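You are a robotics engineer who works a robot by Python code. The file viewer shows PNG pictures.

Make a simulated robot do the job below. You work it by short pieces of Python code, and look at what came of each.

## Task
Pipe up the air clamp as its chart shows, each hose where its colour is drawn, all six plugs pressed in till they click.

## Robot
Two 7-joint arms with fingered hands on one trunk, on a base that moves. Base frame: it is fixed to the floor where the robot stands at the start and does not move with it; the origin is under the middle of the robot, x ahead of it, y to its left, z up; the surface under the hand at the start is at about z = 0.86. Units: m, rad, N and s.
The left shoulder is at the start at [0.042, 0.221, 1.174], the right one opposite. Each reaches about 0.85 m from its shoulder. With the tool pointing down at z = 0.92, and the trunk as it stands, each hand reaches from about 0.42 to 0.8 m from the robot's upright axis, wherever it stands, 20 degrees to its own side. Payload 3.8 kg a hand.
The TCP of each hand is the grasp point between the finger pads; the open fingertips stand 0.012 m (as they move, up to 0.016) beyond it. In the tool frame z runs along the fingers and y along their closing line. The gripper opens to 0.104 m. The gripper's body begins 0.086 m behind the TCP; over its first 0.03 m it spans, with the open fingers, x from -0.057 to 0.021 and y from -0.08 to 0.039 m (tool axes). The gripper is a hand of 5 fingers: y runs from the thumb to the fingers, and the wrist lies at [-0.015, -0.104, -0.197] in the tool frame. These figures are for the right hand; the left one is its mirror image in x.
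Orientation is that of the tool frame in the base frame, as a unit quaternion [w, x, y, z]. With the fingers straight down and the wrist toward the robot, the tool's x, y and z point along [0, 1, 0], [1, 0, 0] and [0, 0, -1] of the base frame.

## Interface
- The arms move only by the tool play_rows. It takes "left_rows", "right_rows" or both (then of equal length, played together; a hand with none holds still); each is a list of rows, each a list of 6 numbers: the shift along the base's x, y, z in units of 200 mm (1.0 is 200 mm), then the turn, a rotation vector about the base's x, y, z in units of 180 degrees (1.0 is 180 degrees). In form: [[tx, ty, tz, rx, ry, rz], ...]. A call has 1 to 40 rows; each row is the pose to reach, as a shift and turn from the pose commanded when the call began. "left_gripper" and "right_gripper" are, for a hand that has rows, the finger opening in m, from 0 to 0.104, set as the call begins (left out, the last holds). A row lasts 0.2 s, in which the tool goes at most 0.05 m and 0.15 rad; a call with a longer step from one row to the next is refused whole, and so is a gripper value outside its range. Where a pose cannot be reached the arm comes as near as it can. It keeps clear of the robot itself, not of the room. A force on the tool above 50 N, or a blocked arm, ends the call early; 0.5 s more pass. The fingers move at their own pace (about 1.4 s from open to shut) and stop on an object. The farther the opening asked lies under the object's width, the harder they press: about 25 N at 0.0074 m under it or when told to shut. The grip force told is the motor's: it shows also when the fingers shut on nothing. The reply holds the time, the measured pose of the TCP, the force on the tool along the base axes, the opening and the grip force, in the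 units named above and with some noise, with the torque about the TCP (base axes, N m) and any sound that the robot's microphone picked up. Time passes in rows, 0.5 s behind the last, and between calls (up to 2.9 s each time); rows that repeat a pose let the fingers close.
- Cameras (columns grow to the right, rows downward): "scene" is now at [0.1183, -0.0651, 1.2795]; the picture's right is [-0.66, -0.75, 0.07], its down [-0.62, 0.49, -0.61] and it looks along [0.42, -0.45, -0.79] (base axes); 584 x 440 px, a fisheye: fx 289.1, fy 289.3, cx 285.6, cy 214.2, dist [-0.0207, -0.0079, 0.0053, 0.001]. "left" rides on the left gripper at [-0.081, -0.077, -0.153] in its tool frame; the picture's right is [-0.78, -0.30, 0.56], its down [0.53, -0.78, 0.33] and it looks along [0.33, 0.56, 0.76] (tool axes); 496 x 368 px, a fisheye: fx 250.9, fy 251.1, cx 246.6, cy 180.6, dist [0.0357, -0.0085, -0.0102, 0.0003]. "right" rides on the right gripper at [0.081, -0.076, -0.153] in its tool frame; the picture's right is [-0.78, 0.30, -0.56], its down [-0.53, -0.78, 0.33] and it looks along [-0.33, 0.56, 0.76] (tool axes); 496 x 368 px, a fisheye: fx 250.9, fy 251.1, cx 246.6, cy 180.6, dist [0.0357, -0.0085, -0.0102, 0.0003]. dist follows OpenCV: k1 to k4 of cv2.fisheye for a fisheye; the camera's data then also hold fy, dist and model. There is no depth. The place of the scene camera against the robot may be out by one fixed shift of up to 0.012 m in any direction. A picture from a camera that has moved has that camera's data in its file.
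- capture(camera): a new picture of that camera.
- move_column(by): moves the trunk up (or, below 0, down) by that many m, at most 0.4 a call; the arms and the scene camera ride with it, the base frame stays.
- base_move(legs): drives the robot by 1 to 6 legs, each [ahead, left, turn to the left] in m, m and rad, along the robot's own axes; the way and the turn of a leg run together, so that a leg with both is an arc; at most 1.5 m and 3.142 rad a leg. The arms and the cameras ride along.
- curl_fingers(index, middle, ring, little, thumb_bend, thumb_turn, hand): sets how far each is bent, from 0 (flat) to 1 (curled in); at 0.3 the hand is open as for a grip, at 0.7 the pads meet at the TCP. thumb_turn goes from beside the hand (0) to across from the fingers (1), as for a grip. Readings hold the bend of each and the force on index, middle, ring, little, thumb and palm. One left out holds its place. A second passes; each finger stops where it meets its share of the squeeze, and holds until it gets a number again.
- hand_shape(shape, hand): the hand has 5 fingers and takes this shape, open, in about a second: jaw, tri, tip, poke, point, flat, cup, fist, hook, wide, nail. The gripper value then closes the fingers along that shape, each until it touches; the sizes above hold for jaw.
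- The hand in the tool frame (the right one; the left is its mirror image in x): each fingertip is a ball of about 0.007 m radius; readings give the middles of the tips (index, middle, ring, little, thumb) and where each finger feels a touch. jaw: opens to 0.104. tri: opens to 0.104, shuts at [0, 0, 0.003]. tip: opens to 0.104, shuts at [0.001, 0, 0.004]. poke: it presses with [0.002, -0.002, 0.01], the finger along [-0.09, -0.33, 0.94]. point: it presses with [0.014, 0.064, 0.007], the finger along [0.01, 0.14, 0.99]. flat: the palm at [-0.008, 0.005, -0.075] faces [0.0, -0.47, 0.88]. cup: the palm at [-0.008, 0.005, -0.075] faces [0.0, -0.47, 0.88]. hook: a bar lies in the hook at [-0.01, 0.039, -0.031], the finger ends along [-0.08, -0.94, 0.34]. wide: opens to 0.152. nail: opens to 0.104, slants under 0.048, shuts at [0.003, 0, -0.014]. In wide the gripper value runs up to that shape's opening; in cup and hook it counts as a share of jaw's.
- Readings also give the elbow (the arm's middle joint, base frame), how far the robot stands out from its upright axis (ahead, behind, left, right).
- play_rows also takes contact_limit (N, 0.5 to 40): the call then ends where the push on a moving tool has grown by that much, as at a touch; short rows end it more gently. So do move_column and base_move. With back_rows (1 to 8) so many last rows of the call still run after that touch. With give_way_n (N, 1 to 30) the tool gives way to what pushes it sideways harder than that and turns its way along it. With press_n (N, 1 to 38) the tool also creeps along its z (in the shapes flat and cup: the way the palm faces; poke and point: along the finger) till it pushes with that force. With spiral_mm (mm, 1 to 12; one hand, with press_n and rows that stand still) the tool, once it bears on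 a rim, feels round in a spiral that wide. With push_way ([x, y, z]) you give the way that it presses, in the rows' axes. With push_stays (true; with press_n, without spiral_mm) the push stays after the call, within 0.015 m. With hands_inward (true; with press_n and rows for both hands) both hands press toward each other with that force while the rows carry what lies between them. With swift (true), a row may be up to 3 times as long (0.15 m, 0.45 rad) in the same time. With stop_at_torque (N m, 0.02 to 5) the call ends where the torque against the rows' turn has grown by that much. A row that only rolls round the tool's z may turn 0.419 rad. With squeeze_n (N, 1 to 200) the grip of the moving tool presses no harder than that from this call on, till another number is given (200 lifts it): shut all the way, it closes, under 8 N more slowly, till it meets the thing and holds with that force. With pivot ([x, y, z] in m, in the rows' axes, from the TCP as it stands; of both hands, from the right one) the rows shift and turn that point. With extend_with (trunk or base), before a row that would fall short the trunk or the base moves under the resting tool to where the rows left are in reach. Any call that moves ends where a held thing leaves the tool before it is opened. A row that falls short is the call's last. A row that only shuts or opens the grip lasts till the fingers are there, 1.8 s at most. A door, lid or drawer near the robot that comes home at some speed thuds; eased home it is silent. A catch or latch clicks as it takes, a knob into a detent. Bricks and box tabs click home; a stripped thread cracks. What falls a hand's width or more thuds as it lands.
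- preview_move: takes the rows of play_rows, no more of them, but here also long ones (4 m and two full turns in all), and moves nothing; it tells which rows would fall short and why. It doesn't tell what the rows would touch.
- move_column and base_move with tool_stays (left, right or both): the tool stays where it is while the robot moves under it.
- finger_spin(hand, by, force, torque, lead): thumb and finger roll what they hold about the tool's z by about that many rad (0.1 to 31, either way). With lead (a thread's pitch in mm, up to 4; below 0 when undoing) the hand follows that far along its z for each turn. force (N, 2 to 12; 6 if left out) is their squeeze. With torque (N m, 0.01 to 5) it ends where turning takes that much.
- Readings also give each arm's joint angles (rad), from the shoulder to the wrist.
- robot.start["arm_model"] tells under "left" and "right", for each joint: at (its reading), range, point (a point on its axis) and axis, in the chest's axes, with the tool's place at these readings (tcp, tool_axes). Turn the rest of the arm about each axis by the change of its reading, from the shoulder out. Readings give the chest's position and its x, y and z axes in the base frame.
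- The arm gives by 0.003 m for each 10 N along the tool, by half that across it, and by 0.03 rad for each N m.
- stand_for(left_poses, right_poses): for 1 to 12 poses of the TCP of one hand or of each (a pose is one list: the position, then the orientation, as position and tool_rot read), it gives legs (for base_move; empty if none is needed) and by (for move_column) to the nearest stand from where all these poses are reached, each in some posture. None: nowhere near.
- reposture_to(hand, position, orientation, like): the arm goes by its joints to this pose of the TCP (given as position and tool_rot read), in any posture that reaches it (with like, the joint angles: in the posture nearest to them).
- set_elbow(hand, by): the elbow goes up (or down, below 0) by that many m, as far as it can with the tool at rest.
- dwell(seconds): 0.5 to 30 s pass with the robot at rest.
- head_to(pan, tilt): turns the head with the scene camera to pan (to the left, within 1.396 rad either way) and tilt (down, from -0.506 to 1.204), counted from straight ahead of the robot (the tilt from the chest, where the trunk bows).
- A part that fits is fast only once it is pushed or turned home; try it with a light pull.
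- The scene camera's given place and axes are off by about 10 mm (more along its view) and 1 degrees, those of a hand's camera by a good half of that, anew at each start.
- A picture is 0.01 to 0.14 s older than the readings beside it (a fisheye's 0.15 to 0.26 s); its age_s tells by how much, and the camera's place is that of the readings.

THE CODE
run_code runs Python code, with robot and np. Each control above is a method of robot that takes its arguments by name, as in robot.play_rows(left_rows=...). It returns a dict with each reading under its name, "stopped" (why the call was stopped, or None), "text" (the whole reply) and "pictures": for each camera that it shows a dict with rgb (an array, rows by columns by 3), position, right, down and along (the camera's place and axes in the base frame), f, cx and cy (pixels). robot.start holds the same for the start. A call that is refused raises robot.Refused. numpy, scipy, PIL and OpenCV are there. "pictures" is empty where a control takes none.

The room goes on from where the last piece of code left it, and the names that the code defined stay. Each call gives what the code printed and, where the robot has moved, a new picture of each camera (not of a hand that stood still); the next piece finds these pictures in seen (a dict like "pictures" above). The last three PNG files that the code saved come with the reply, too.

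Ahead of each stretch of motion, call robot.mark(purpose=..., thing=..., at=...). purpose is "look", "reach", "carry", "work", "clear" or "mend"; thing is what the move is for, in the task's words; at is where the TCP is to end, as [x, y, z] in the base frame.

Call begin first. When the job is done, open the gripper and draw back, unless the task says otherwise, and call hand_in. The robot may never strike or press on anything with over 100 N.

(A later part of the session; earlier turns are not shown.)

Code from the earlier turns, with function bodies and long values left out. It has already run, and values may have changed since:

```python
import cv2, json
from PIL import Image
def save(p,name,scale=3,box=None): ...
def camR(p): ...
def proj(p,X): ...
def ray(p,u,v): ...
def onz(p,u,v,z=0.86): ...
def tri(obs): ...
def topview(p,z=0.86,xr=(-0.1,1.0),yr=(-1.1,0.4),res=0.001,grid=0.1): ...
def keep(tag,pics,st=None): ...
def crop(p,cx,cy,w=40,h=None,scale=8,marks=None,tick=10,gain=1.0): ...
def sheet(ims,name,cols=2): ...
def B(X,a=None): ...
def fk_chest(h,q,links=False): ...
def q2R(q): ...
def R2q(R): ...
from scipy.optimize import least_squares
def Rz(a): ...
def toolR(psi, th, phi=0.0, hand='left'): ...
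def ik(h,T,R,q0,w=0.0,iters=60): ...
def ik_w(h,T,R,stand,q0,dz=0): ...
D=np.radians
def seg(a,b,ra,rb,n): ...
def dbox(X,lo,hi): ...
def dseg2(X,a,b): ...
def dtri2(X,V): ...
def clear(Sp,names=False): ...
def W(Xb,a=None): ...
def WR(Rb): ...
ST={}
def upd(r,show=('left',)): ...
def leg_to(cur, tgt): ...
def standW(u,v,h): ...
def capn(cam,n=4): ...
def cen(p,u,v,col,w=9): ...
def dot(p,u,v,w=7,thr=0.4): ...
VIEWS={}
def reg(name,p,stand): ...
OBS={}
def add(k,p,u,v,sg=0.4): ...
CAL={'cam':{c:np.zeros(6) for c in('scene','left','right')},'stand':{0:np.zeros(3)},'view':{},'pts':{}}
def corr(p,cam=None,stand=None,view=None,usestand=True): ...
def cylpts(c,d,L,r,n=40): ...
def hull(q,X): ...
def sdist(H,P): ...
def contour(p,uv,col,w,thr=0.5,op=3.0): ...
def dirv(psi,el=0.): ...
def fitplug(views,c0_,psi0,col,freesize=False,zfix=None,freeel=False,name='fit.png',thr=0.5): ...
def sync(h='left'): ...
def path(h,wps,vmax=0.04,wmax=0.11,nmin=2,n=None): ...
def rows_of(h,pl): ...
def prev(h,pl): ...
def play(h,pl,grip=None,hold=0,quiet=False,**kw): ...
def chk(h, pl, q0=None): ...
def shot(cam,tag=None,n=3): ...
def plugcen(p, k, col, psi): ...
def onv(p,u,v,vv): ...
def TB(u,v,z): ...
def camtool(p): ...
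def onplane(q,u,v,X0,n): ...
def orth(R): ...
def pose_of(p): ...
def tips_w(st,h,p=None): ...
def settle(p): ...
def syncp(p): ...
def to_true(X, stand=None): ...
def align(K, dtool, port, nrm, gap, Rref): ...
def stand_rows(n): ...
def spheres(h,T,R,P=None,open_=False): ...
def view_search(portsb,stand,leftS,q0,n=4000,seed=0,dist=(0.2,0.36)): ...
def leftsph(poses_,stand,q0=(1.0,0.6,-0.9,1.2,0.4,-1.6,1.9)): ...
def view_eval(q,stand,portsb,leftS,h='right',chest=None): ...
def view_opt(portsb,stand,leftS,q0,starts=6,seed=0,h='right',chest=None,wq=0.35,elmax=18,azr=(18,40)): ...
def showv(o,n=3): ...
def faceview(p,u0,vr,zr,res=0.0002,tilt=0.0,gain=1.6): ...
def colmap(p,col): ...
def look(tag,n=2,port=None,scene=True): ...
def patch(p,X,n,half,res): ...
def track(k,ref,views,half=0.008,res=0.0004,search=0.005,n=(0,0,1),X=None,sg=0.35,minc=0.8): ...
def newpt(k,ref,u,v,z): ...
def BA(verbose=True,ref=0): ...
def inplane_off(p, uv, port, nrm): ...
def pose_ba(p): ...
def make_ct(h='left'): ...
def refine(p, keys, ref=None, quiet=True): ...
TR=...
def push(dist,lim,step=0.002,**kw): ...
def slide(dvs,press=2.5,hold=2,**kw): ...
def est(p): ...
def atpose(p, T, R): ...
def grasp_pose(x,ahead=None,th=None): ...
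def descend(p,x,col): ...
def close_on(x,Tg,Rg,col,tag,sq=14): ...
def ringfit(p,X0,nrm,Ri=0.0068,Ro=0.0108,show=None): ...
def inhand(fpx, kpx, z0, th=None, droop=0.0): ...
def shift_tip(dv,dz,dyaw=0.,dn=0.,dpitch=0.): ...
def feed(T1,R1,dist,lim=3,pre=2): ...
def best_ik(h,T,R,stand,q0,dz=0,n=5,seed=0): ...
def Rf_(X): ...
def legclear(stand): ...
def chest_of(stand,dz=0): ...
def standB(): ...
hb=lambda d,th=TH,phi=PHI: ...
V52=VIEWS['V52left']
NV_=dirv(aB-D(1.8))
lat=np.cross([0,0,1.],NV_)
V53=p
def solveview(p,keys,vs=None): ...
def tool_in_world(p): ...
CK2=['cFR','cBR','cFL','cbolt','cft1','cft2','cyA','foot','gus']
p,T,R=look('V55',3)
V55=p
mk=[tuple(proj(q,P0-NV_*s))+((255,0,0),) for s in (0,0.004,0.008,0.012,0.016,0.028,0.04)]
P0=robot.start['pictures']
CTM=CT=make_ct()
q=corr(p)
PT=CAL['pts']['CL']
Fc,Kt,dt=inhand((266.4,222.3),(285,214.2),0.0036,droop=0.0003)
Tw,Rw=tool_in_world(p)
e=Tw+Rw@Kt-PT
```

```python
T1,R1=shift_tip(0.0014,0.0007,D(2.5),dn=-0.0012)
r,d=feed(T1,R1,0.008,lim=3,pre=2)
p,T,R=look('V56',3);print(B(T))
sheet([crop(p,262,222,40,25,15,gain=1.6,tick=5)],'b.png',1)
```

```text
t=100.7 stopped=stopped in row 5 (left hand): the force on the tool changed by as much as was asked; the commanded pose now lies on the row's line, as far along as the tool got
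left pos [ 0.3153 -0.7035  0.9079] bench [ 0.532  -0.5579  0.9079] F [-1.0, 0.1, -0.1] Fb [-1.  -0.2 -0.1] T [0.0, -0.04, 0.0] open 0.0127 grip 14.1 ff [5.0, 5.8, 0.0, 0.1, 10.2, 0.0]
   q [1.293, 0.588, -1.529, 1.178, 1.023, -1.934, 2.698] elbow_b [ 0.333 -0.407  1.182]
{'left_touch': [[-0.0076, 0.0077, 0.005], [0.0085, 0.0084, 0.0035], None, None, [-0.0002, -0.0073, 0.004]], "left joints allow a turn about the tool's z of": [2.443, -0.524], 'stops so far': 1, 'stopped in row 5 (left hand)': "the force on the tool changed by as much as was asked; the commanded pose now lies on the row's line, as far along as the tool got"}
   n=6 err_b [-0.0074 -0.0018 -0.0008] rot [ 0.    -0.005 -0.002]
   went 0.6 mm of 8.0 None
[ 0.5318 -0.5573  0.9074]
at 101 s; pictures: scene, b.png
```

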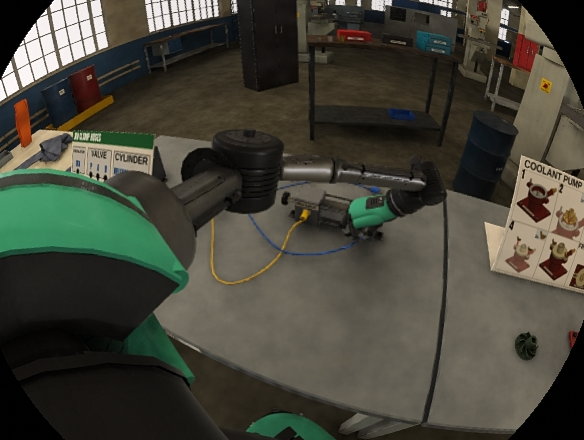

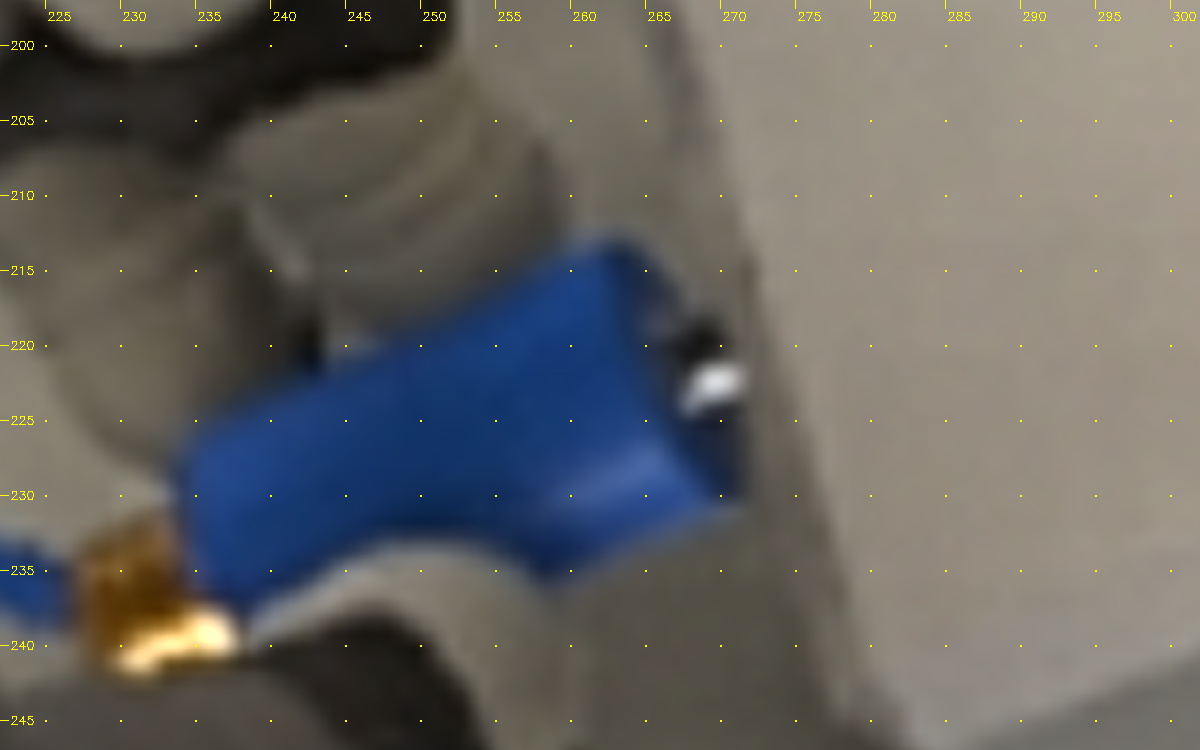

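```python
def pixrays(q,U,V):
    x=(U-q['cx'])/q['f'];y=(V-q['cy'])/q['fy'];td=np.hypot(x,y)+1e-12;th=td.copy();k=q['dist']
    for _ in range(8): th-=(th*(1+k[0]*th**2+k[1]*th**4+k[2]*th**6+k[3]*th**8)-td)/(1+3*k[0]*th**2+5*k[1]*th**4+7*k[2]*th**6+9*k[3]*th**8)
    return np.stack([np.sin(th)*x/td,np.sin(th)*y/td,np.cos(th)],-1)@camR(q).T
def facefit(p,f0,z0=0.0036,cam=None,Rb=0.0075,show=None,xmax=None,back=0.0085,sign=-1,blur=0.6):
    # pose of the held plug (tool frame) from its front face's ellipse; axis passes depth z0 at x=0
    q=CT if cam is None else cam;ss=4;u0,v0=int(f0[0])-17,int(f0[1])-16;W_,H_=30,33
    U,V=np.meshgrid(u0+(np.arange(W_*ss)+0.5)/ss-0.5,v0+(np.arange(H_*ss)+0.5)/ss-0.5);dr=pixrays(q,U,V);o=q['position']
    G=np.asarray(p['rgb']).astype(np.float32)[v0:v0+H_,u0:u0+W_];dn=lambda m:cv2.resize(m.astype(np.float32),None,fx=1/ss,fy=1/ss,interpolation=cv2.INTER_AREA)
    bl=lambda m:dn(cv2.GaussianBlur(m.astype(np.float32),(0,0),blur*ss));sm=lambda t:1/(1+np.exp(-np.clip(t/0.0001,-30,30)))
    def geo(z):
        d=np.array([sign,z[2],z[3]]);d/=np.linalg.norm(d);F=np.array([z[0],z[1],z0+abs(z[0])*z[3]]);return F,d
    def parts(z):
        F,d=geo(z);t=((F-o)@d)/(dr@d);rf=np.linalg.norm(o+dr*t[...,None]-F,axis=-1);face=sm(z[4]-rf)
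        w=o-F;wp=w-(w@d)*d;dp=dr-(dr@d)[...,None]*d;a=(dp**2).sum(-1);tc=-(dp@wp)/a;cl=wp+dp*tc[...,None];e=np.cross(d,wp);e/=np.linalg.norm(e);h=cl@e
        s=(w@d)+(dr@d)*tc;side=sm(z[4]-np.abs(h))*sm(-s)*(1-face);return face,side,h/z[4],s,h
    F0=onplane(q,f0[0],f0[1],np.array([0,0,z0+0.0015]),np.array([0,0,1.]));z=np.array([F0[0],F0[1],-0.02,0.08,Rb])
    for it in range(2):
        face,side,hn,s,h=parts(z);stem=(np.abs(h)<0.0036)&(s>-0.0008)
        msk=(dn(stem)<0.02)&(dn((s>-back)&(s<0.006)&(np.abs(h)<0.0105))>0.99)&(dn((s<-0.002)&(np.abs(h)>0.0062)&(h*HSG>0))<0.01)
        if xmax is not None: msk&=(np.arange(W_)[None]+u0<xmax(np.arange(H_)[:,None]+v0))
        def f(z,ret=False):
            face,side,hn,s,h=parts(z);bg=1-face-side;hc=np.clip(hn,-1,1)
            M=np.stack([bl(side*hc**k)[msk] for k in range(6)]+[bl(face*hc**k)[msk] for k in range(3)]+[bl(bg*(h>0))[msk],bl(bg*(h<=0))[msk],bl(bg*s*100*(h>0))[msk],bl(bg*s*100*(h<=0))[msk]],1)
            c=np.linalg.lstsq(M,G[msk],rcond=None)[0]
            if ret: o_=np.zeros_like(G);o_[msk]=M@c;return o_
            return np.r_[((M@c-G[msk])/4).ravel(),(z[4]-Rb)/0.0001]
        st=np.array([5e-5,5e-5,0.01,0.01,5e-5]);jac=lambda z:np.array([(f(z+st*e)-f(z-st*e))/(2*st@e) for e in np.eye(5)]).T
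        o_=least_squares(f,z,jac=jac,x_scale=st,loss='soft_l1',max_nfev=15);z=o_.x
    F,d=geo(z);sd=np.sqrt(np.diag(np.linalg.inv(o_.jac.T@o_.jac)))
    print(p['name'],'front',np.round(F,4),'px',np.round(proj(q,F),1),'tip px',np.round(proj(q,F+0.0156*d),1),'yaw %.1f pitch(tool) %.1f +-%.1f r %.4f cost %.0f'%(np.degrees(z[2]),np.degrees(z[3]),np.degrees(sd[3]),z[4],o_.cost))
    if show is not None: show.append(np.clip(cv2.resize(np.hstack([G,f(z,True)]),None,fx=8,fy=8,interpolation=cv2.INTER_NEAREST)*1.5,0,255).astype(np.uint8))
    return F,F+0.0156*d,d
HSG=0
ims=[]
for n,f0 in [('V50left',(265.5,220.3)),('V51left',(265.6,220.2)),('V52left',(266.3,220.4)),('V53left',(266.3,221.3)),('V55left',(266.4,222.3)),('V56left',(266.6,222.0))]:
    facefit(VIEWS[n],f0,show=ims,back=0.006)
for n in ('V25cleft','V26left','V27left'): facefit(VIEWS[n],(268.5,223),show=ims,back=0.006)
sheet(ims,'a.png',3);print(ST['left_fingertips'])
```

```text
V50left front [-0.0171  0.0007  0.0048] px [265.8 219.4] tip px [283.5 209.1] yaw 1.4 pitch(tool) 4.0 +-0.6 r 0.0075 cost 200
V51left front [-0.0169  0.0006  0.0051] px [265.8 219.7] tip px [284.3 211. ] yaw -3.3 pitch(tool) 5.2 +-0.5 r 0.0076 cost 196
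V52left front [-0.0172  0.0002  0.0055] px [266.6 220.1] tip px [285.1 211.1] yaw -2.1 pitch(tool) 6.3 +-0.4 r 0.0071 cost 300
V53left front [-0.0169 -0.0002  0.0061] px [266.8 221. ] tip px [285.5 212.2] yaw -2.0 pitch(tool) 8.5 +-0.4 r 0.0071 cost 330
V55left front [-0.0168 -0.0013  0.0052] px [266.6 222. ] tip px [285.2 213.6] yaw -4.3 pitch(tool) 5.3 +-0.5 r 0.0070 cost 297
V56left front [-0.0172 -0.0015  0.0055] px [267.4 222. ] tip px [285.8 212.8] yaw -1.3 pitch(tool) 6.3 +-0.4 r 0.0074 cost 422
V25cleft front [-0.0187 -0.0031  0.0053] px [269.5 222.9] tip px [287.8 213.1] yaw -0.2 pitch(tool) 5.1 +-0.2 r 0.0074 cost 441
V26left front [-0.0185 -0.0024  0.0054] px [269.  222.2] tip px [287.7 213.4] yaw -3.0 pitch(tool) 5.6 +-0.3 r 0.0075 cost 512
V27left front [-0.0182 -0.0033  0.0052] px [269.  223.4] tip px [288.  215.4] yaw -5.6 pitch(tool) 5.1 +-0.3 r 0.0075 cost 423
[[-0.0072, 0.0113, 0.004], [0.0083, 0.0115, 0.003], [0.0258, -0.0053, -0.0656], [0.0374, -0.0057, -0.07], [0.0, -0.0115, 0.0019]]
at 101 s; pictures: a.png
```

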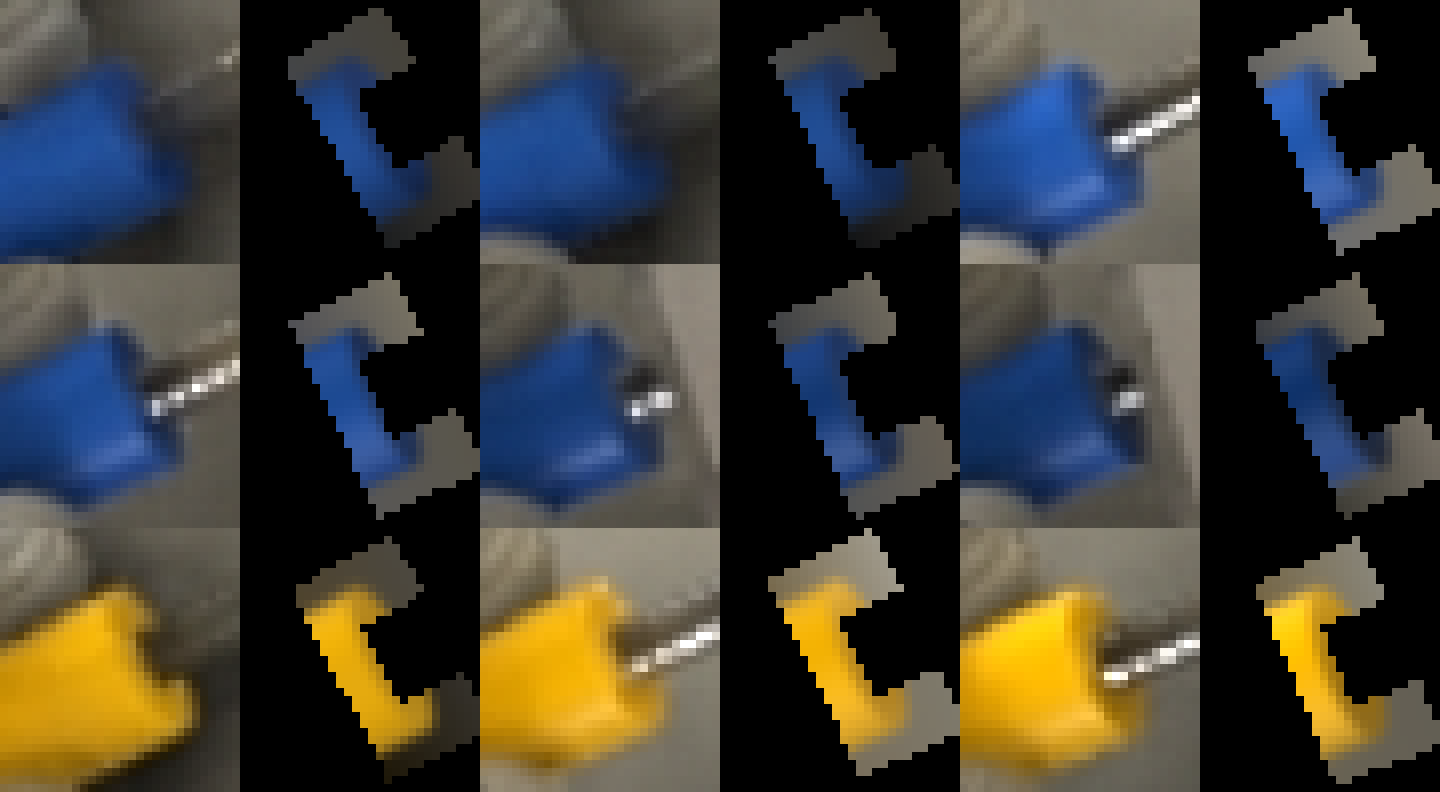

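```python
V56=p
for k in ['cFR','cBR','cFL']: TR[k]=(V55,0.004,0.00025,0.004)
for k in ['cbolt','cft1','cft2']: TR[k]=(V55,0.006,0.0004,0.005)
for k in ['cFR','cBR','cFL','cbolt','cft1','cft2','gus','cyC']:
    rf,h,rs,se=TR[k];print(k,track(k,rf,[p],half=h,res=rs,search=se,sg=0.5,minc=0.75))
solveview(p,CK2+['cyC'],np.array([0.001]*3+[0.003]*3))
q=corr(p);print(proj(q,PT),proj(q,PT-NV_*0.0156))
for dr_ in (0.0003,0.0015,0.003):
    Fc,Kt,dt=inhand((266.8,222.0),(285.4,213.4),0.0036,droop=dr_)
    Tw,Rw=tool_in_world(p);e=Tw+Rw@Kt-PT;print('tool',B(Tw),'tip-port n,lat,z',np.round(1000*np.array([e@NV_,e@lat,e[2]]),1),'dir',B(Rw@dt))
ps=shot('scene','V56',4);uv=proj(corr(ps),PT);Image.fromarray(crop(ps,uv[0],uv[1],30,22,16,gain=2,marks=[tuple(uv)])).save('a.png')
```

```text
cFR [('V56left', 0.99)]
cBR [('V56left', 0.98)]
cFL [('V56left', 0.96)]
cbolt [('V56left', 0.93)]
cft1 [('V56left', 0.94)]
cft2 [('V56left', 0.93)]
gus [('V56left', 0.95)]
cyC [('V56left', 0.56, 'x')]
view V56left cost 14.3 [-0.1 -0.8  0.2] [ 1.5  1.2 -0.9] {'cFR': [0.3, 1.3], 'cBR': [0.2, -0.1], 'cFL': [-0.2, -0.1], 'cbolt': [0.2, -0.6], 'cft1': [-0.3, -0.7], 'cft2': [-4.3, 1.6], 'gus': [0.2, -0.2]}
[285.812  213.3768] [267.1543 221.717 ]
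front [-0.0171 -0.0016  0.0048] tip [-0.0327 -0.0027  0.0058] len 0.0157 yaw -4.1
tool [ 0.5319 -0.5577  0.9078] tip-port n,lat,z [-0.3  0.2 -0.1] dir [ 0.9998 -0.0192  0.0031]
front [-0.0168 -0.0013  0.0055] tip [-0.0323 -0.0022  0.007 ] len 0.0156 yaw -3.4
tool [ 0.5319 -0.5577  0.9078] tip-port n,lat,z [-0.7  0.7 -1.3] dir [ 0.9996 -0.005  -0.0277]
front [-0.0165 -0.0009  0.0064] tip [-0.0319 -0.0015  0.0085] len 0.0156 yaw -2.4
tool [ 0.5319 -0.5577  0.9078] tip-port n,lat,z [-1.1  1.4 -2.8] dir [ 0.9977  0.0129 -0.0664]
at 101 s; pictures: a.png
```

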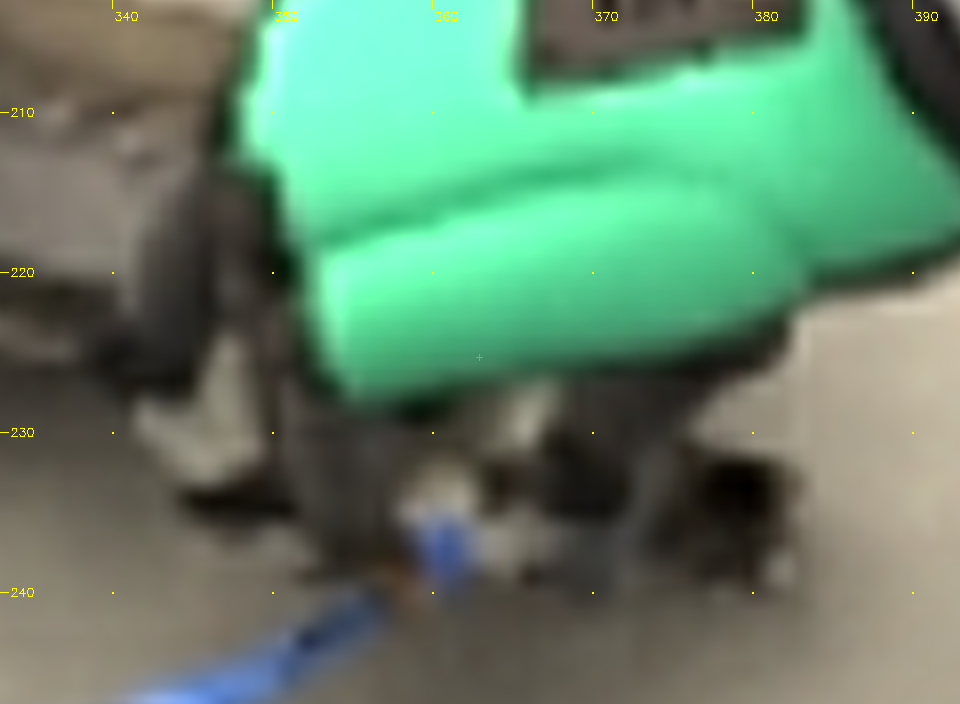

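```python
r=slide([(-0.00045*s,0.001*s) for s in (0.5,1.0,1.5,2.0,2.5)],press=2.5,hold=2)
p,T,R=look('V57',3);print(B(T))
sheet([crop(p,262,222,40,25,15,gain=1.6,tick=5)],'b.png',1)
```

```text
t=102.4 stopped=None
left pos [ 0.3156 -0.7046  0.911 ] bench [ 0.5327 -0.5588  0.911 ] F [-1.2, 1.0, -0.6] Fb [-1.5  0.5 -0.6] T [-0.01, 0.01, -0.01] open 0.0127 grip 14.0 ff [4.7, 5.6, 0.0, 0.0, 9.9, 0.0]
   q [1.297, 0.59, -1.525, 1.182, 1.023, -1.943, 2.697] elbow_b [ 0.335 -0.405  1.185]
{'left_mean force': [-1.83, 1.18, -0.42], 'left_touch': [[-0.0069, 0.0065, 0.0053], [0.0079, 0.0081, 0.0031], None, None, [0.0, -0.0075, 0.0039]], 'right_mean force': [-0.05, 0.07, 0.15], "left joints allow a turn about the tool's z of": [2.443, -0.524], 'stops so far': 1}
   n=7 err_b [ 0.0006 -0.0018 -0.0002] rot [ 0.    -0.005 -0.002]
   sank 0.7 mm
[ 0.5322 -0.5581  0.9116]
at 102 s; pictures: scene, left, b.png
```

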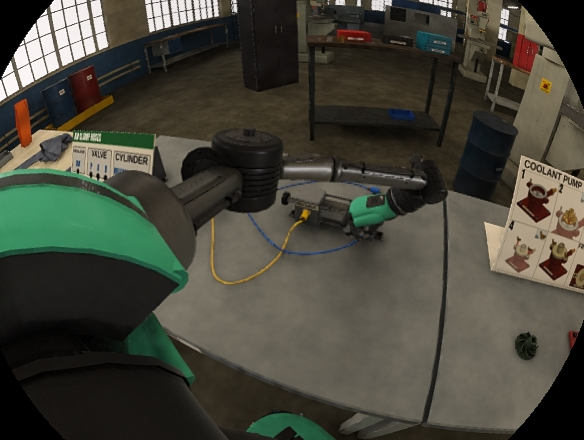

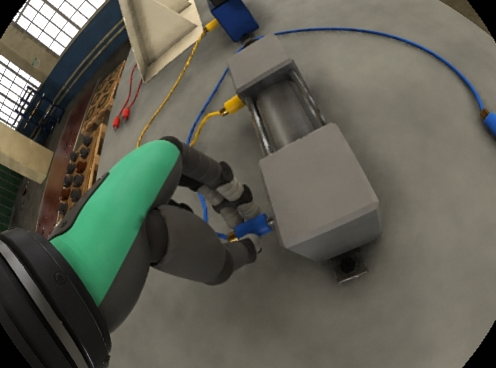

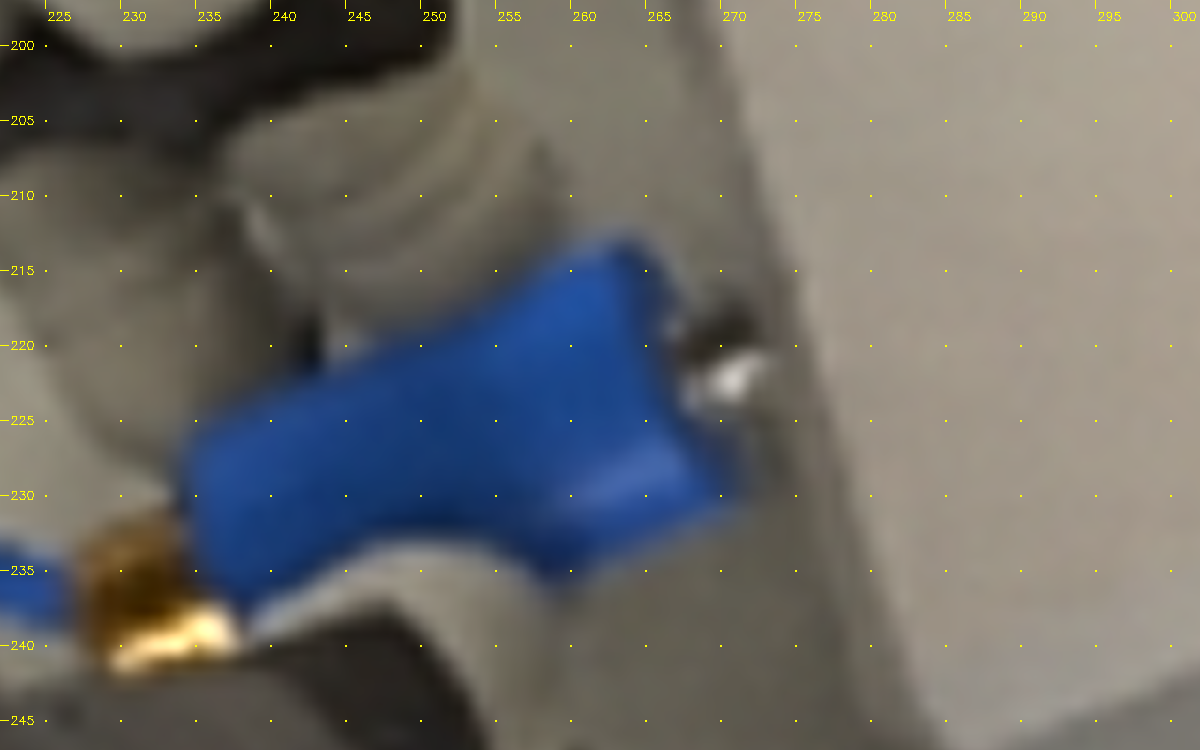

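```python
V57=p
for k in ['cFR','cBR','cFL','cbolt','cft1','gus']:
    rf,h,rs,se=TR[k];track(k,rf,[p],half=h,res=rs,search=se,sg=0.5,minc=0.75)
OBS['cft2']=[o for o in OBS['cft2'] if o[0]!='V56left']
ims=[]
for v in (V55,V56,V57):
    solveview(v,CK2+['cyC'],np.array([0.001]*3+[0.003]*3))
    F_,K_,d_=facefit(v,(266.8,222),show=ims,back=0.008)
    Tw,Rw=tool_in_world(v);e=Tw+Rw@K_-PT;print('   tool',B(Tw),'tip-port n,lat,z',np.round(1000*np.array([e@NV_,e@lat,e[2]]),1),'dir',B(Rw@d_))
sheet(ims,'a.png',3);print(ST['left_fingertips'])
sheet([crop(v,255,225,30,20,11,gain=1.8,tick=5) for v in (VIEWS['V51left'],V52,V53,V55,V56,V57)],'b.png',2)
```

```text
view V55left cost 5.6 [0.1 0.4 0.7] [ 2.2 -4.8 -0.1] {'cFR': [-0.1, 0.3], 'cBR': [0.0, 0.0], 'cFL': [-0.2, 0.4], 'cbolt': [-0.0, -0.3], 'cft1': [0.1, -0.6], 'cft2': [0.1, -0.0], 'gus': [0.6, 0.3], 'cyC': [-0.2, -1.5]}
V55left front [-0.0168 -0.0013  0.0052] px [266.6 222. ] tip px [285.3 213.7] yaw -4.4 pitch(tool) 5.6 +-0.5 r 0.0070 cost 378
   tool [ 0.5324 -0.5573  0.9072] tip-port n,lat,z [-0.3 -0.6 -1.6] dir [ 0.9975 -0.0664 -0.0255]
view V56left cost 3.8 [-0.2 -0.7  0. ] [ 2.1 -0.  -0.7] {'cFR': [0.1, 1.5], 'cBR': [0.2, 0.1], 'cFL': [-0.4, -0.1], 'cbolt': [0.1, -0.3], 'cft1': [-0.4, -0.4], 'gus': [0.2, -0.1]}
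V56left front [-0.0173 -0.0015  0.0056] px [267.5 222.1] tip px [285.9 212.8] yaw -0.9 pitch(tool) 6.7 +-0.4 r 0.0075 cost 546
   tool [ 0.532  -0.5576  0.9075] tip-port n,lat,z [-0.2  1.3 -1.9] dir [ 0.9983  0.0394 -0.043 ]
view V57left cost 3.7 [-0.6 -0.3 -0.1] [ 0.9  0.2 -1. ] {'cFR': [-0.1, 1.3], 'cBR': [0.1, 0.3], 'cFL': [-0.0, -0.5], 'cbolt': [0.1, -0.4], 'cft1': [-0.3, -0.5], 'gus': [0.2, 0.1]}
V57left front [-0.0177 -0.002   0.0056] px [268.1 222.2] tip px [286.4 212.5] yaw 0.4 pitch(tool) 6.3 +-0.5 r 0.0076 cost 490
   tool [ 0.5321 -0.5582  0.9116] tip-port n,lat,z [0.3 0.7 2.2] dir [ 0.9975  0.0599 -0.0385]
[[-0.0072, 0.0113, 0.004], [0.0083, 0.0115, 0.003], [0.0258, -0.0053, -0.0656], [0.0374, -0.0057, -0.07], [0.0, -0.0115, 0.0019]]
at 102 s; pictures: a.png, b.png
```

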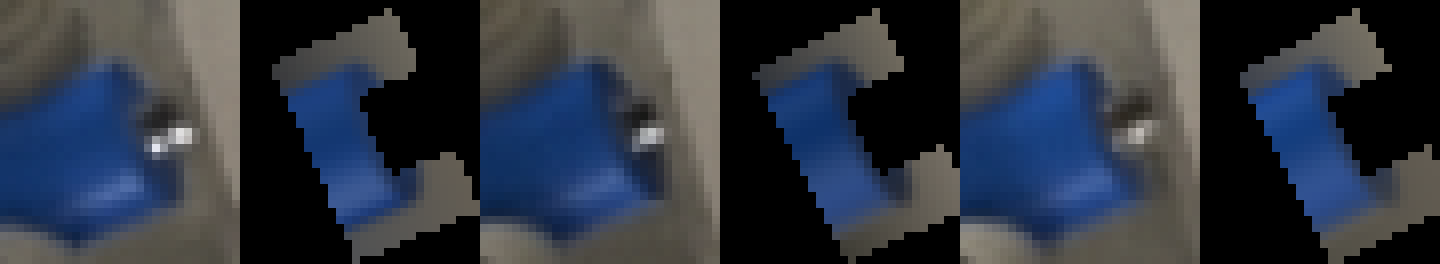

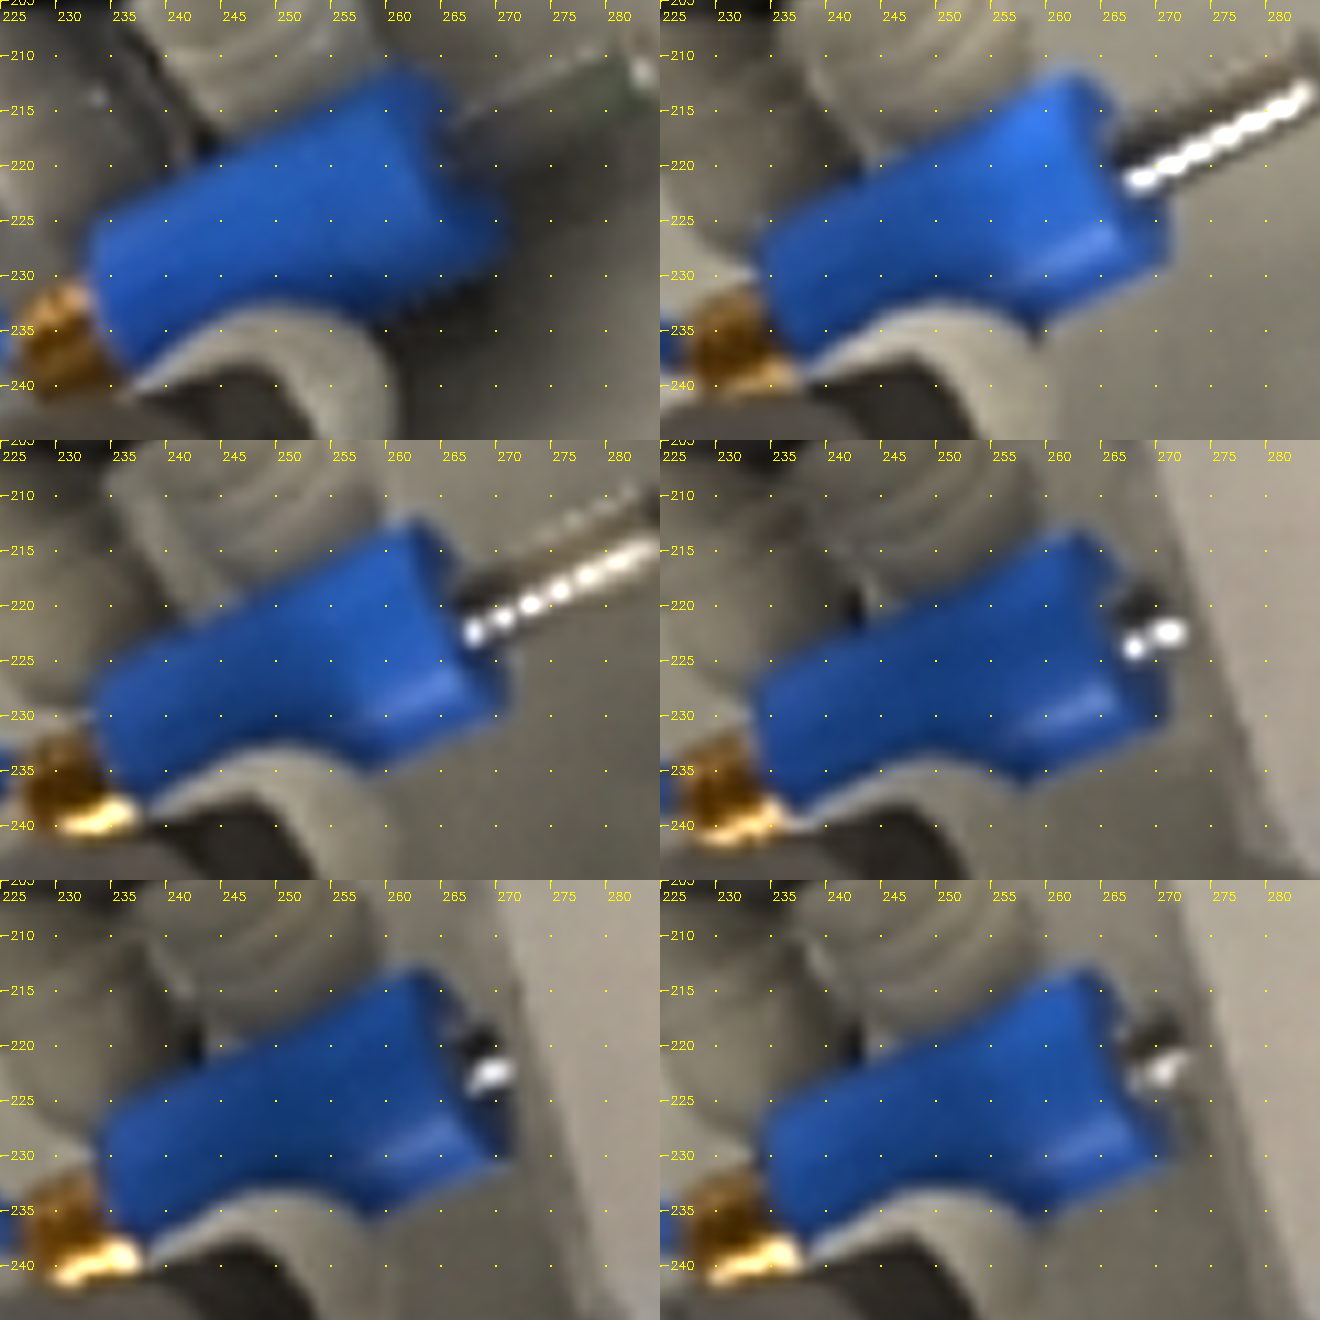

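```python
from scipy.ndimage import map_coordinates
for n in ['V16left','V17left','V18left','V19left','V20left','V21left','V25cleft','V26left','V27left','V28left','V29left','V30left','V51left','V52left','V53left','V55left','V56left','V57left']:
    s=VIEWS[n]['st'];t=s.get('left_touch');print(n,np.round(B(pose_of(VIEWS[n])[0]),4),[np.round(np.array(a)*1000,1).tolist() for a in t if a is not None])
def prof(v,c,ang,h,s=np.arange(-42,12,0.25)):
    a=np.array([np.cos(ang),-np.sin(ang)]);b=np.array([np.sin(ang),np.cos(ang)]);P=np.array(c)+np.outer(s,a)+h*b
    im=np.asarray(v['rgb']).astype(float);return s,np.stack([map_coordinates(im[...,k],[P[:,1],P[:,0]],order=3) for k in range(3)],1)
rows=[]
for v,c in [(VIEWS['V51left'],(265.6,220.0)),(V52,(266.3,220.3)),(V55,(266.4,222.2)),(V56,(266.8,222.0)),(V57,(267,222.0))]:
    row=[]
    for h in (-6.3,6.3):
        s,Y=prof(v,c,D(24),h);im=np.zeros((190,648,3),np.uint8)
        for t in range(-40,12,2): cv2.line(im,(int((t+42)*12),0),(int((t+42)*12),190),(90,90,90) if t%10==0 else (40,40,40),1)
        for k,col in enumerate([(255,60,60),(60,255,60),(90,130,255)]): cv2.polylines(im,[np.c_[(s+42)*12,189-Y[:,k]*1.1].astype(np.int32)],False,col,1,cv2.LINE_AA)
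        cv2.putText(im,v['name']+' %g'%h,(5,15),0,0.5,(255,255,255),1);row.append(im)
    rows+=row
sheet(rows,'a.png',2)
```

```text
V16left [ 0.5356 -0.1682  0.9092] [[-9.1, 6.3, 4.7], [8.8, 6.5, 2.6], [-0.4, -7.7, 3.0]]
V17left [ 0.5421 -0.1678  0.9097] [[-7.7, 5.5, 4.9], [7.9, 7.4, 3.2], [0.1, -8.5, 4.2]]
V18left [ 0.5452 -0.1705  0.9119] [[-8.3, 7.0, 4.9], [8.8, 7.3, 3.1], [0.1, -7.6, 3.7]]
V19left [ 0.5531 -0.1678  0.9093] [[-7.7, 6.5, 4.7], [8.2, 7.5, 3.0], [0.2, -8.2, 3.6]]
V20left [ 0.5605 -0.1681  0.9102] [[-6.9, 5.8, 5.2], [8.4, 6.7, 2.6], [0.7, -8.5, 3.2]]
V21left [ 0.5581 -0.1689  0.9085] [[-8.0, 7.1, 5.3], [7.7, 8.3, 3.6], [-0.6, -6.7, 3.1]]
V25cleft [ 0.4887 -0.6356  0.8721] [[-9.2, 4.7, 5.0], [6.8, 5.7, 5.1], [-1.3, -11.6, 5.5]]
V26left [ 0.4499 -0.4364  0.9103] [[-8.0, 4.5, 5.2], [6.8, 6.0, 3.4], [0.9, -8.4, 4.4]]
V27left [ 0.5243 -0.4101  0.9091] [[-7.2, 4.2, 5.2], [5.9, 7.0, 4.4], [0.1, -9.3, 3.5]]
V28left [ 0.5383 -0.4155  0.9074] [[-8.4, 4.3, 4.8], [5.8, 5.4, 4.3], [-1.0, -8.6, 3.9]]
V29left [ 0.5381 -0.4157  0.9085] [[-7.9, 5.3, 4.4], [6.5, 5.5, 4.4], [0.3, -8.8, 4.5]]
V30left [ 0.5451 -0.4129  0.9071] [[-9.2, 4.4, 4.3], [7.3, 6.7, 4.3], [1.4, -9.2, 3.5]]
V51left [ 0.7306 -0.5667  0.8717] [[-8.8, 7.8, 4.4], [9.1, 7.9, 3.7], [0.2, -6.7, 2.6]]
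V52left [ 0.4303 -0.5535  0.913 ] [[-7.4, 6.5, 5.2], [7.3, 8.6, 3.8], [0.4, -7.0, 3.7]]
V53left [ 0.524  -0.5605  0.9065] [[-7.4, 6.8, 5.6], [7.7, 8.0, 3.2], [-0.7, -7.3, 4.2]]
V55left [ 0.5311 -0.558   0.9066] [[-7.7, 7.0, 5.3], [7.8, 8.1, 3.1], [1.2, -8.0, 3.7]]
V56left [ 0.5318 -0.5573  0.9074] [[-7.6, 7.7, 5.0], [8.5, 8.4, 3.5], [-0.2, -7.3, 4.0]]
V57left [ 0.5322 -0.5581  0.9116] [[-6.9, 6.5, 5.3], [7.9, 8.1, 3.1], [0.0, -7.5, 3.9]]
at 102 s; pictures: a.png
```

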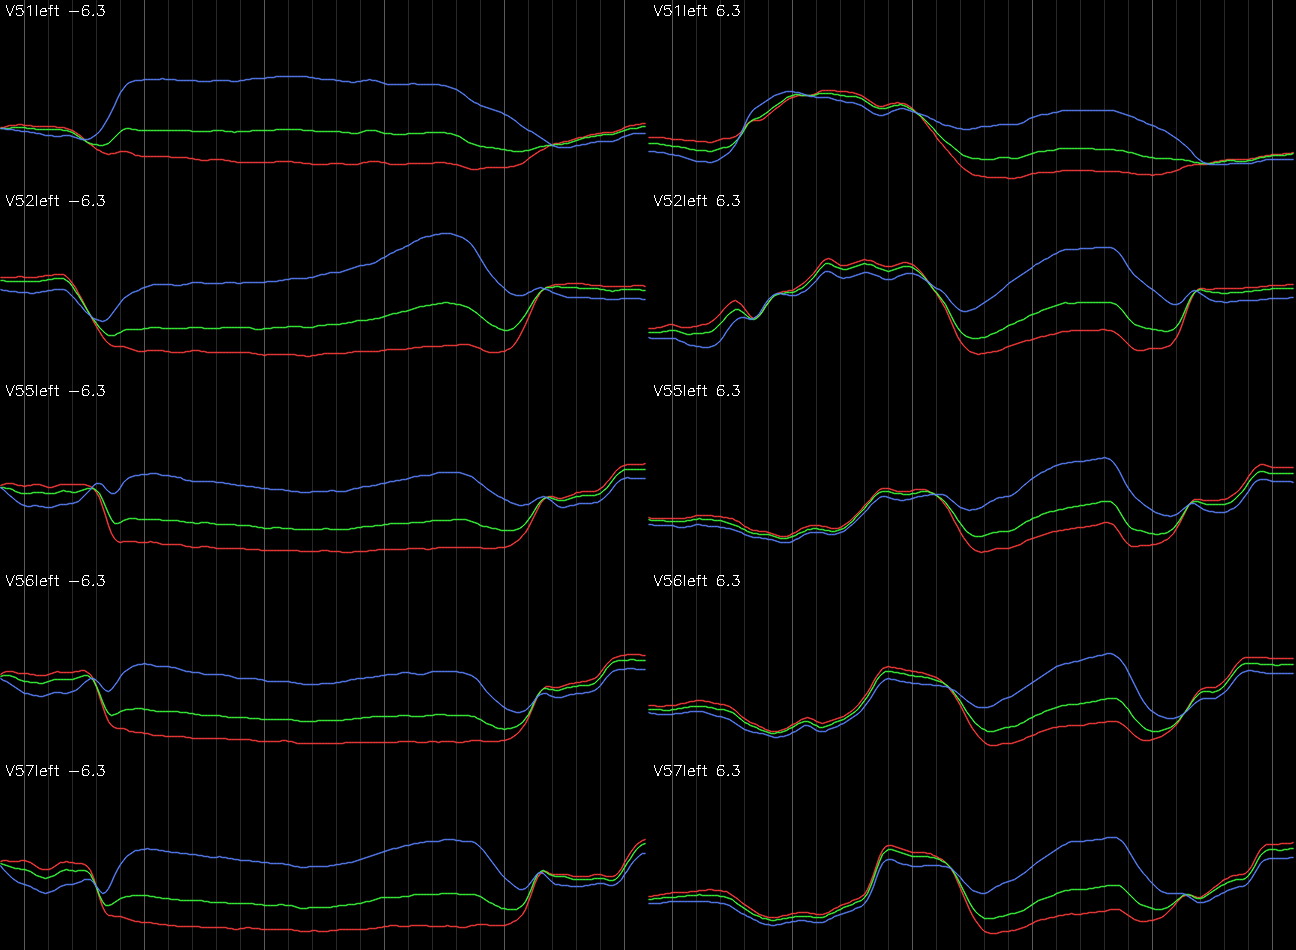

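```python
for n,k in [('V16left','B'),('V17left','B'),('V18left','B'),('V19left','B'),('V20left','B'),('V21left','B'),('V27left','REL'),('V28left','REL'),('V29left','REL'),('V30left','REL'),('V31left','REL'),('V55left','CL'),('V56left','CL'),('V57left','CL')]:
    v=VIEWS[n];Tw,Rw=tool_in_world(v);a=Rw.T@(CAL['pts'][k]-Tw);nn=Rw.T@NV_
    at=lambda x:a+nn*(x-a[0])/nn[0]
    print(n,'solved' if n in CAL['view'] else '-',np.round(B(Tw),4),'port in tool',np.round(a*1000,1),'axis at x=-32',np.round(at(-0.0323)[1:]*1000,1),'px',np.round(proj(CT,at(-0.0323)),1),'F',np.round(B(np.array(v['st']['left_contact_force'])),1))
sheet([crop(VIEWS[n],265,220,35,22,9,gain=1.5,tick=5,marks=[tuple(proj(corr(VIEWS[n]),CAL['pts']['B']-NV_*s))+((255,0,0),) for s in (0,0.008,0.016)]) for n in ('V16left','V17left','V18left','V19left')],'b.png',2)
```

```text
V16left solved [ 0.5387 -0.1668  0.9092] port in tool [-36.1  -1.4  10.5] axis at x=-32 [-1.1  9.9] px [286.5 213.1] F [0.1 0.5 0.6]
V17left solved [ 0.5446 -0.1673  0.9088] port in tool [-30.4  -0.7   9.2] axis at x=-32 [-0.9  9.5] px [286.2 212.6] F [-3.  -0.8 -0.1]
V18left solved [ 0.5456 -0.1691  0.9124] port in tool [-28.9   1.1  12.7] axis at x=-32 [ 0.8 13.2] px [287.4 211.8] F [0.4 0.9 0.7]
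V19left solved [ 0.5544 -0.1679  0.9091] port in tool [-19.8   0.2  10. ] axis at x=-32 [-0.7 13.2] px [288.1 213.5] F [-1.7  0.9  0.3]
V20left solved [ 0.5612 -0.1672  0.9094] port in tool [-13.2  -0.3   8.5] axis at x=-32 [-1.7 13.3] px [288.7 214.7] F [-11.6   1.3  -0.6]
V21left solved [ 0.5593 -0.1683  0.9088] port in tool [-15.1   0.8   8.5] axis at x=-32 [-0.3 13. ] px [287.9 213.1] F [0.9 3.4 0.7]
V27left solved [ 0.5249 -0.4094  0.9087] port in tool [-44.   -7.1   7.9] axis at x=-32 [-6.2  6.9] px [287.3 218. ] F [ 0.3  0.3 -0.7]
V28left solved [ 0.5392 -0.4143  0.908 ] port in tool [-29.9  -2.1   6.2] axis at x=-32 [-2.3  6.4] px [285.1 213.4] F [-1.5  0.6  0.3]
V29left solved [ 0.5399 -0.414   0.9083] port in tool [-29.2  -2.4   6.4] axis at x=-32 [-2.7  6.7] px [285.4 213.9] F [-2.4  1.2  0.9]
V30left solved [ 0.5465 -0.4127  0.9082] port in tool [-22.6  -3.3   5.6] axis at x=-32 [-4.3  6.4] px [286.  215.7] F [-5.1 -0.3  2.1]
V31left solved [ 0.5555 -0.4127  0.9085] port in tool [-13.5  -2.9   5.2] axis at x=-32 [-5.   6.6] px [286.6 216.6] F [-10.    1.1   3.3]
V55left solved [ 0.5324 -0.5573  0.9072] port in tool [-32.7  -1.9   5.2] axis at x=-32 [-1.8  5.1] px [284.1 212.4] F [-1.   0.7 -0.6]
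V56left solved [ 0.532  -0.5576  0.9075] port in tool [-33.   -3.1   5.5] axis at x=-32 [-3.   5.4] px [284.8 213.9] F [-1.  -0.2 -0.1]
V57left solved [ 0.5321 -0.5582  0.9116] port in tool [-32.7  -2.6   9.4] axis at x=-32 [-2.6  9.4] px [286.9 214.6] F [-1.5  0.5 -0.6]
at 102 s; pictures: b.png
```

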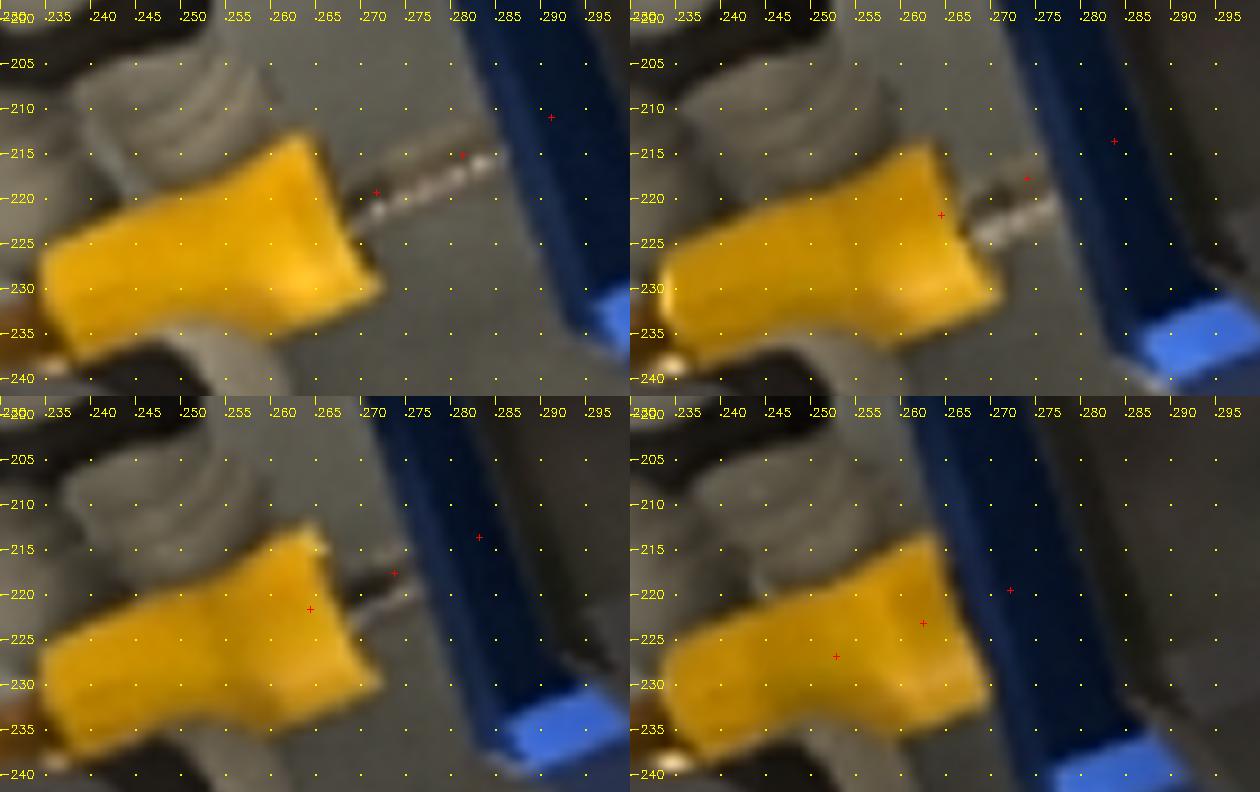

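```python
ims=[]
for n,f0 in [('V16left',(267.5,221.3)),('V17left',(266.5,222.5)),('V18left',(268,221.3)),('V27left',(268.7,223))]:
    facefit(VIEWS[n],f0,show=ims,back=0.007)
sheet(ims,'a.png',2)
rows=[]
for v,c in [(VIEWS['V16left'],(267.5,221.3)),(VIEWS['V18left'],(268,221.3)),(VIEWS['V26left'],(268.7,222.2)),(VIEWS['V27left'],(268.7,223.4)),(V53,(266.3,221.3))]:
    row=[]
    for h in (-6.3,6.3):
        s,Y=prof(v,c,D(24),h);im=np.zeros((190,648,3),np.uint8)
        for t in range(-40,12,2): cv2.line(im,(int((t+42)*12),0),(int((t+42)*12),190),(90,90,90) if t%10==0 else (40,40,40),1)
        for k,col in enumerate([(255,60,60),(60,255,60),(90,130,255)]): cv2.polylines(im,[np.c_[(s+42)*12,189-Y[:,k]*0.8].astype(np.int32)],False,col,1,cv2.LINE_AA)
        cv2.putText(im,v['name']+' %g'%h,(5,15),0,0.5,(255,255,255),1);row.append(im)
    rows+=row
sheet(rows,'b.png',2)
```

```text
V16left front [-0.0158 -0.      0.0075] px [266.5 221.7] tip px [285.1 212.6] yaw 1.5 pitch(tool) 14.3 +-0.4 r 0.0079 cost 544
V17left front [-0.0155  0.0001  0.0077] px [266.3 221.8] tip px [284.4 212. ] yaw 4.5 pitch(tool) 15.1 +-0.5 r 0.0080 cost 416
V18left front [-0.0174 -0.0004  0.0074] px [268.3 221.1] tip px [286.7 211.5] yaw 2.6 pitch(tool) 12.6 +-0.6 r 0.0073 cost 416
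V27left front [-0.0182 -0.0033  0.0052] px [269.1 223.4] tip px [288.  215.4] yaw -5.5 pitch(tool) 5.1 +-0.3 r 0.0075 cost 477
at 102 s; pictures: a.png, b.png
```

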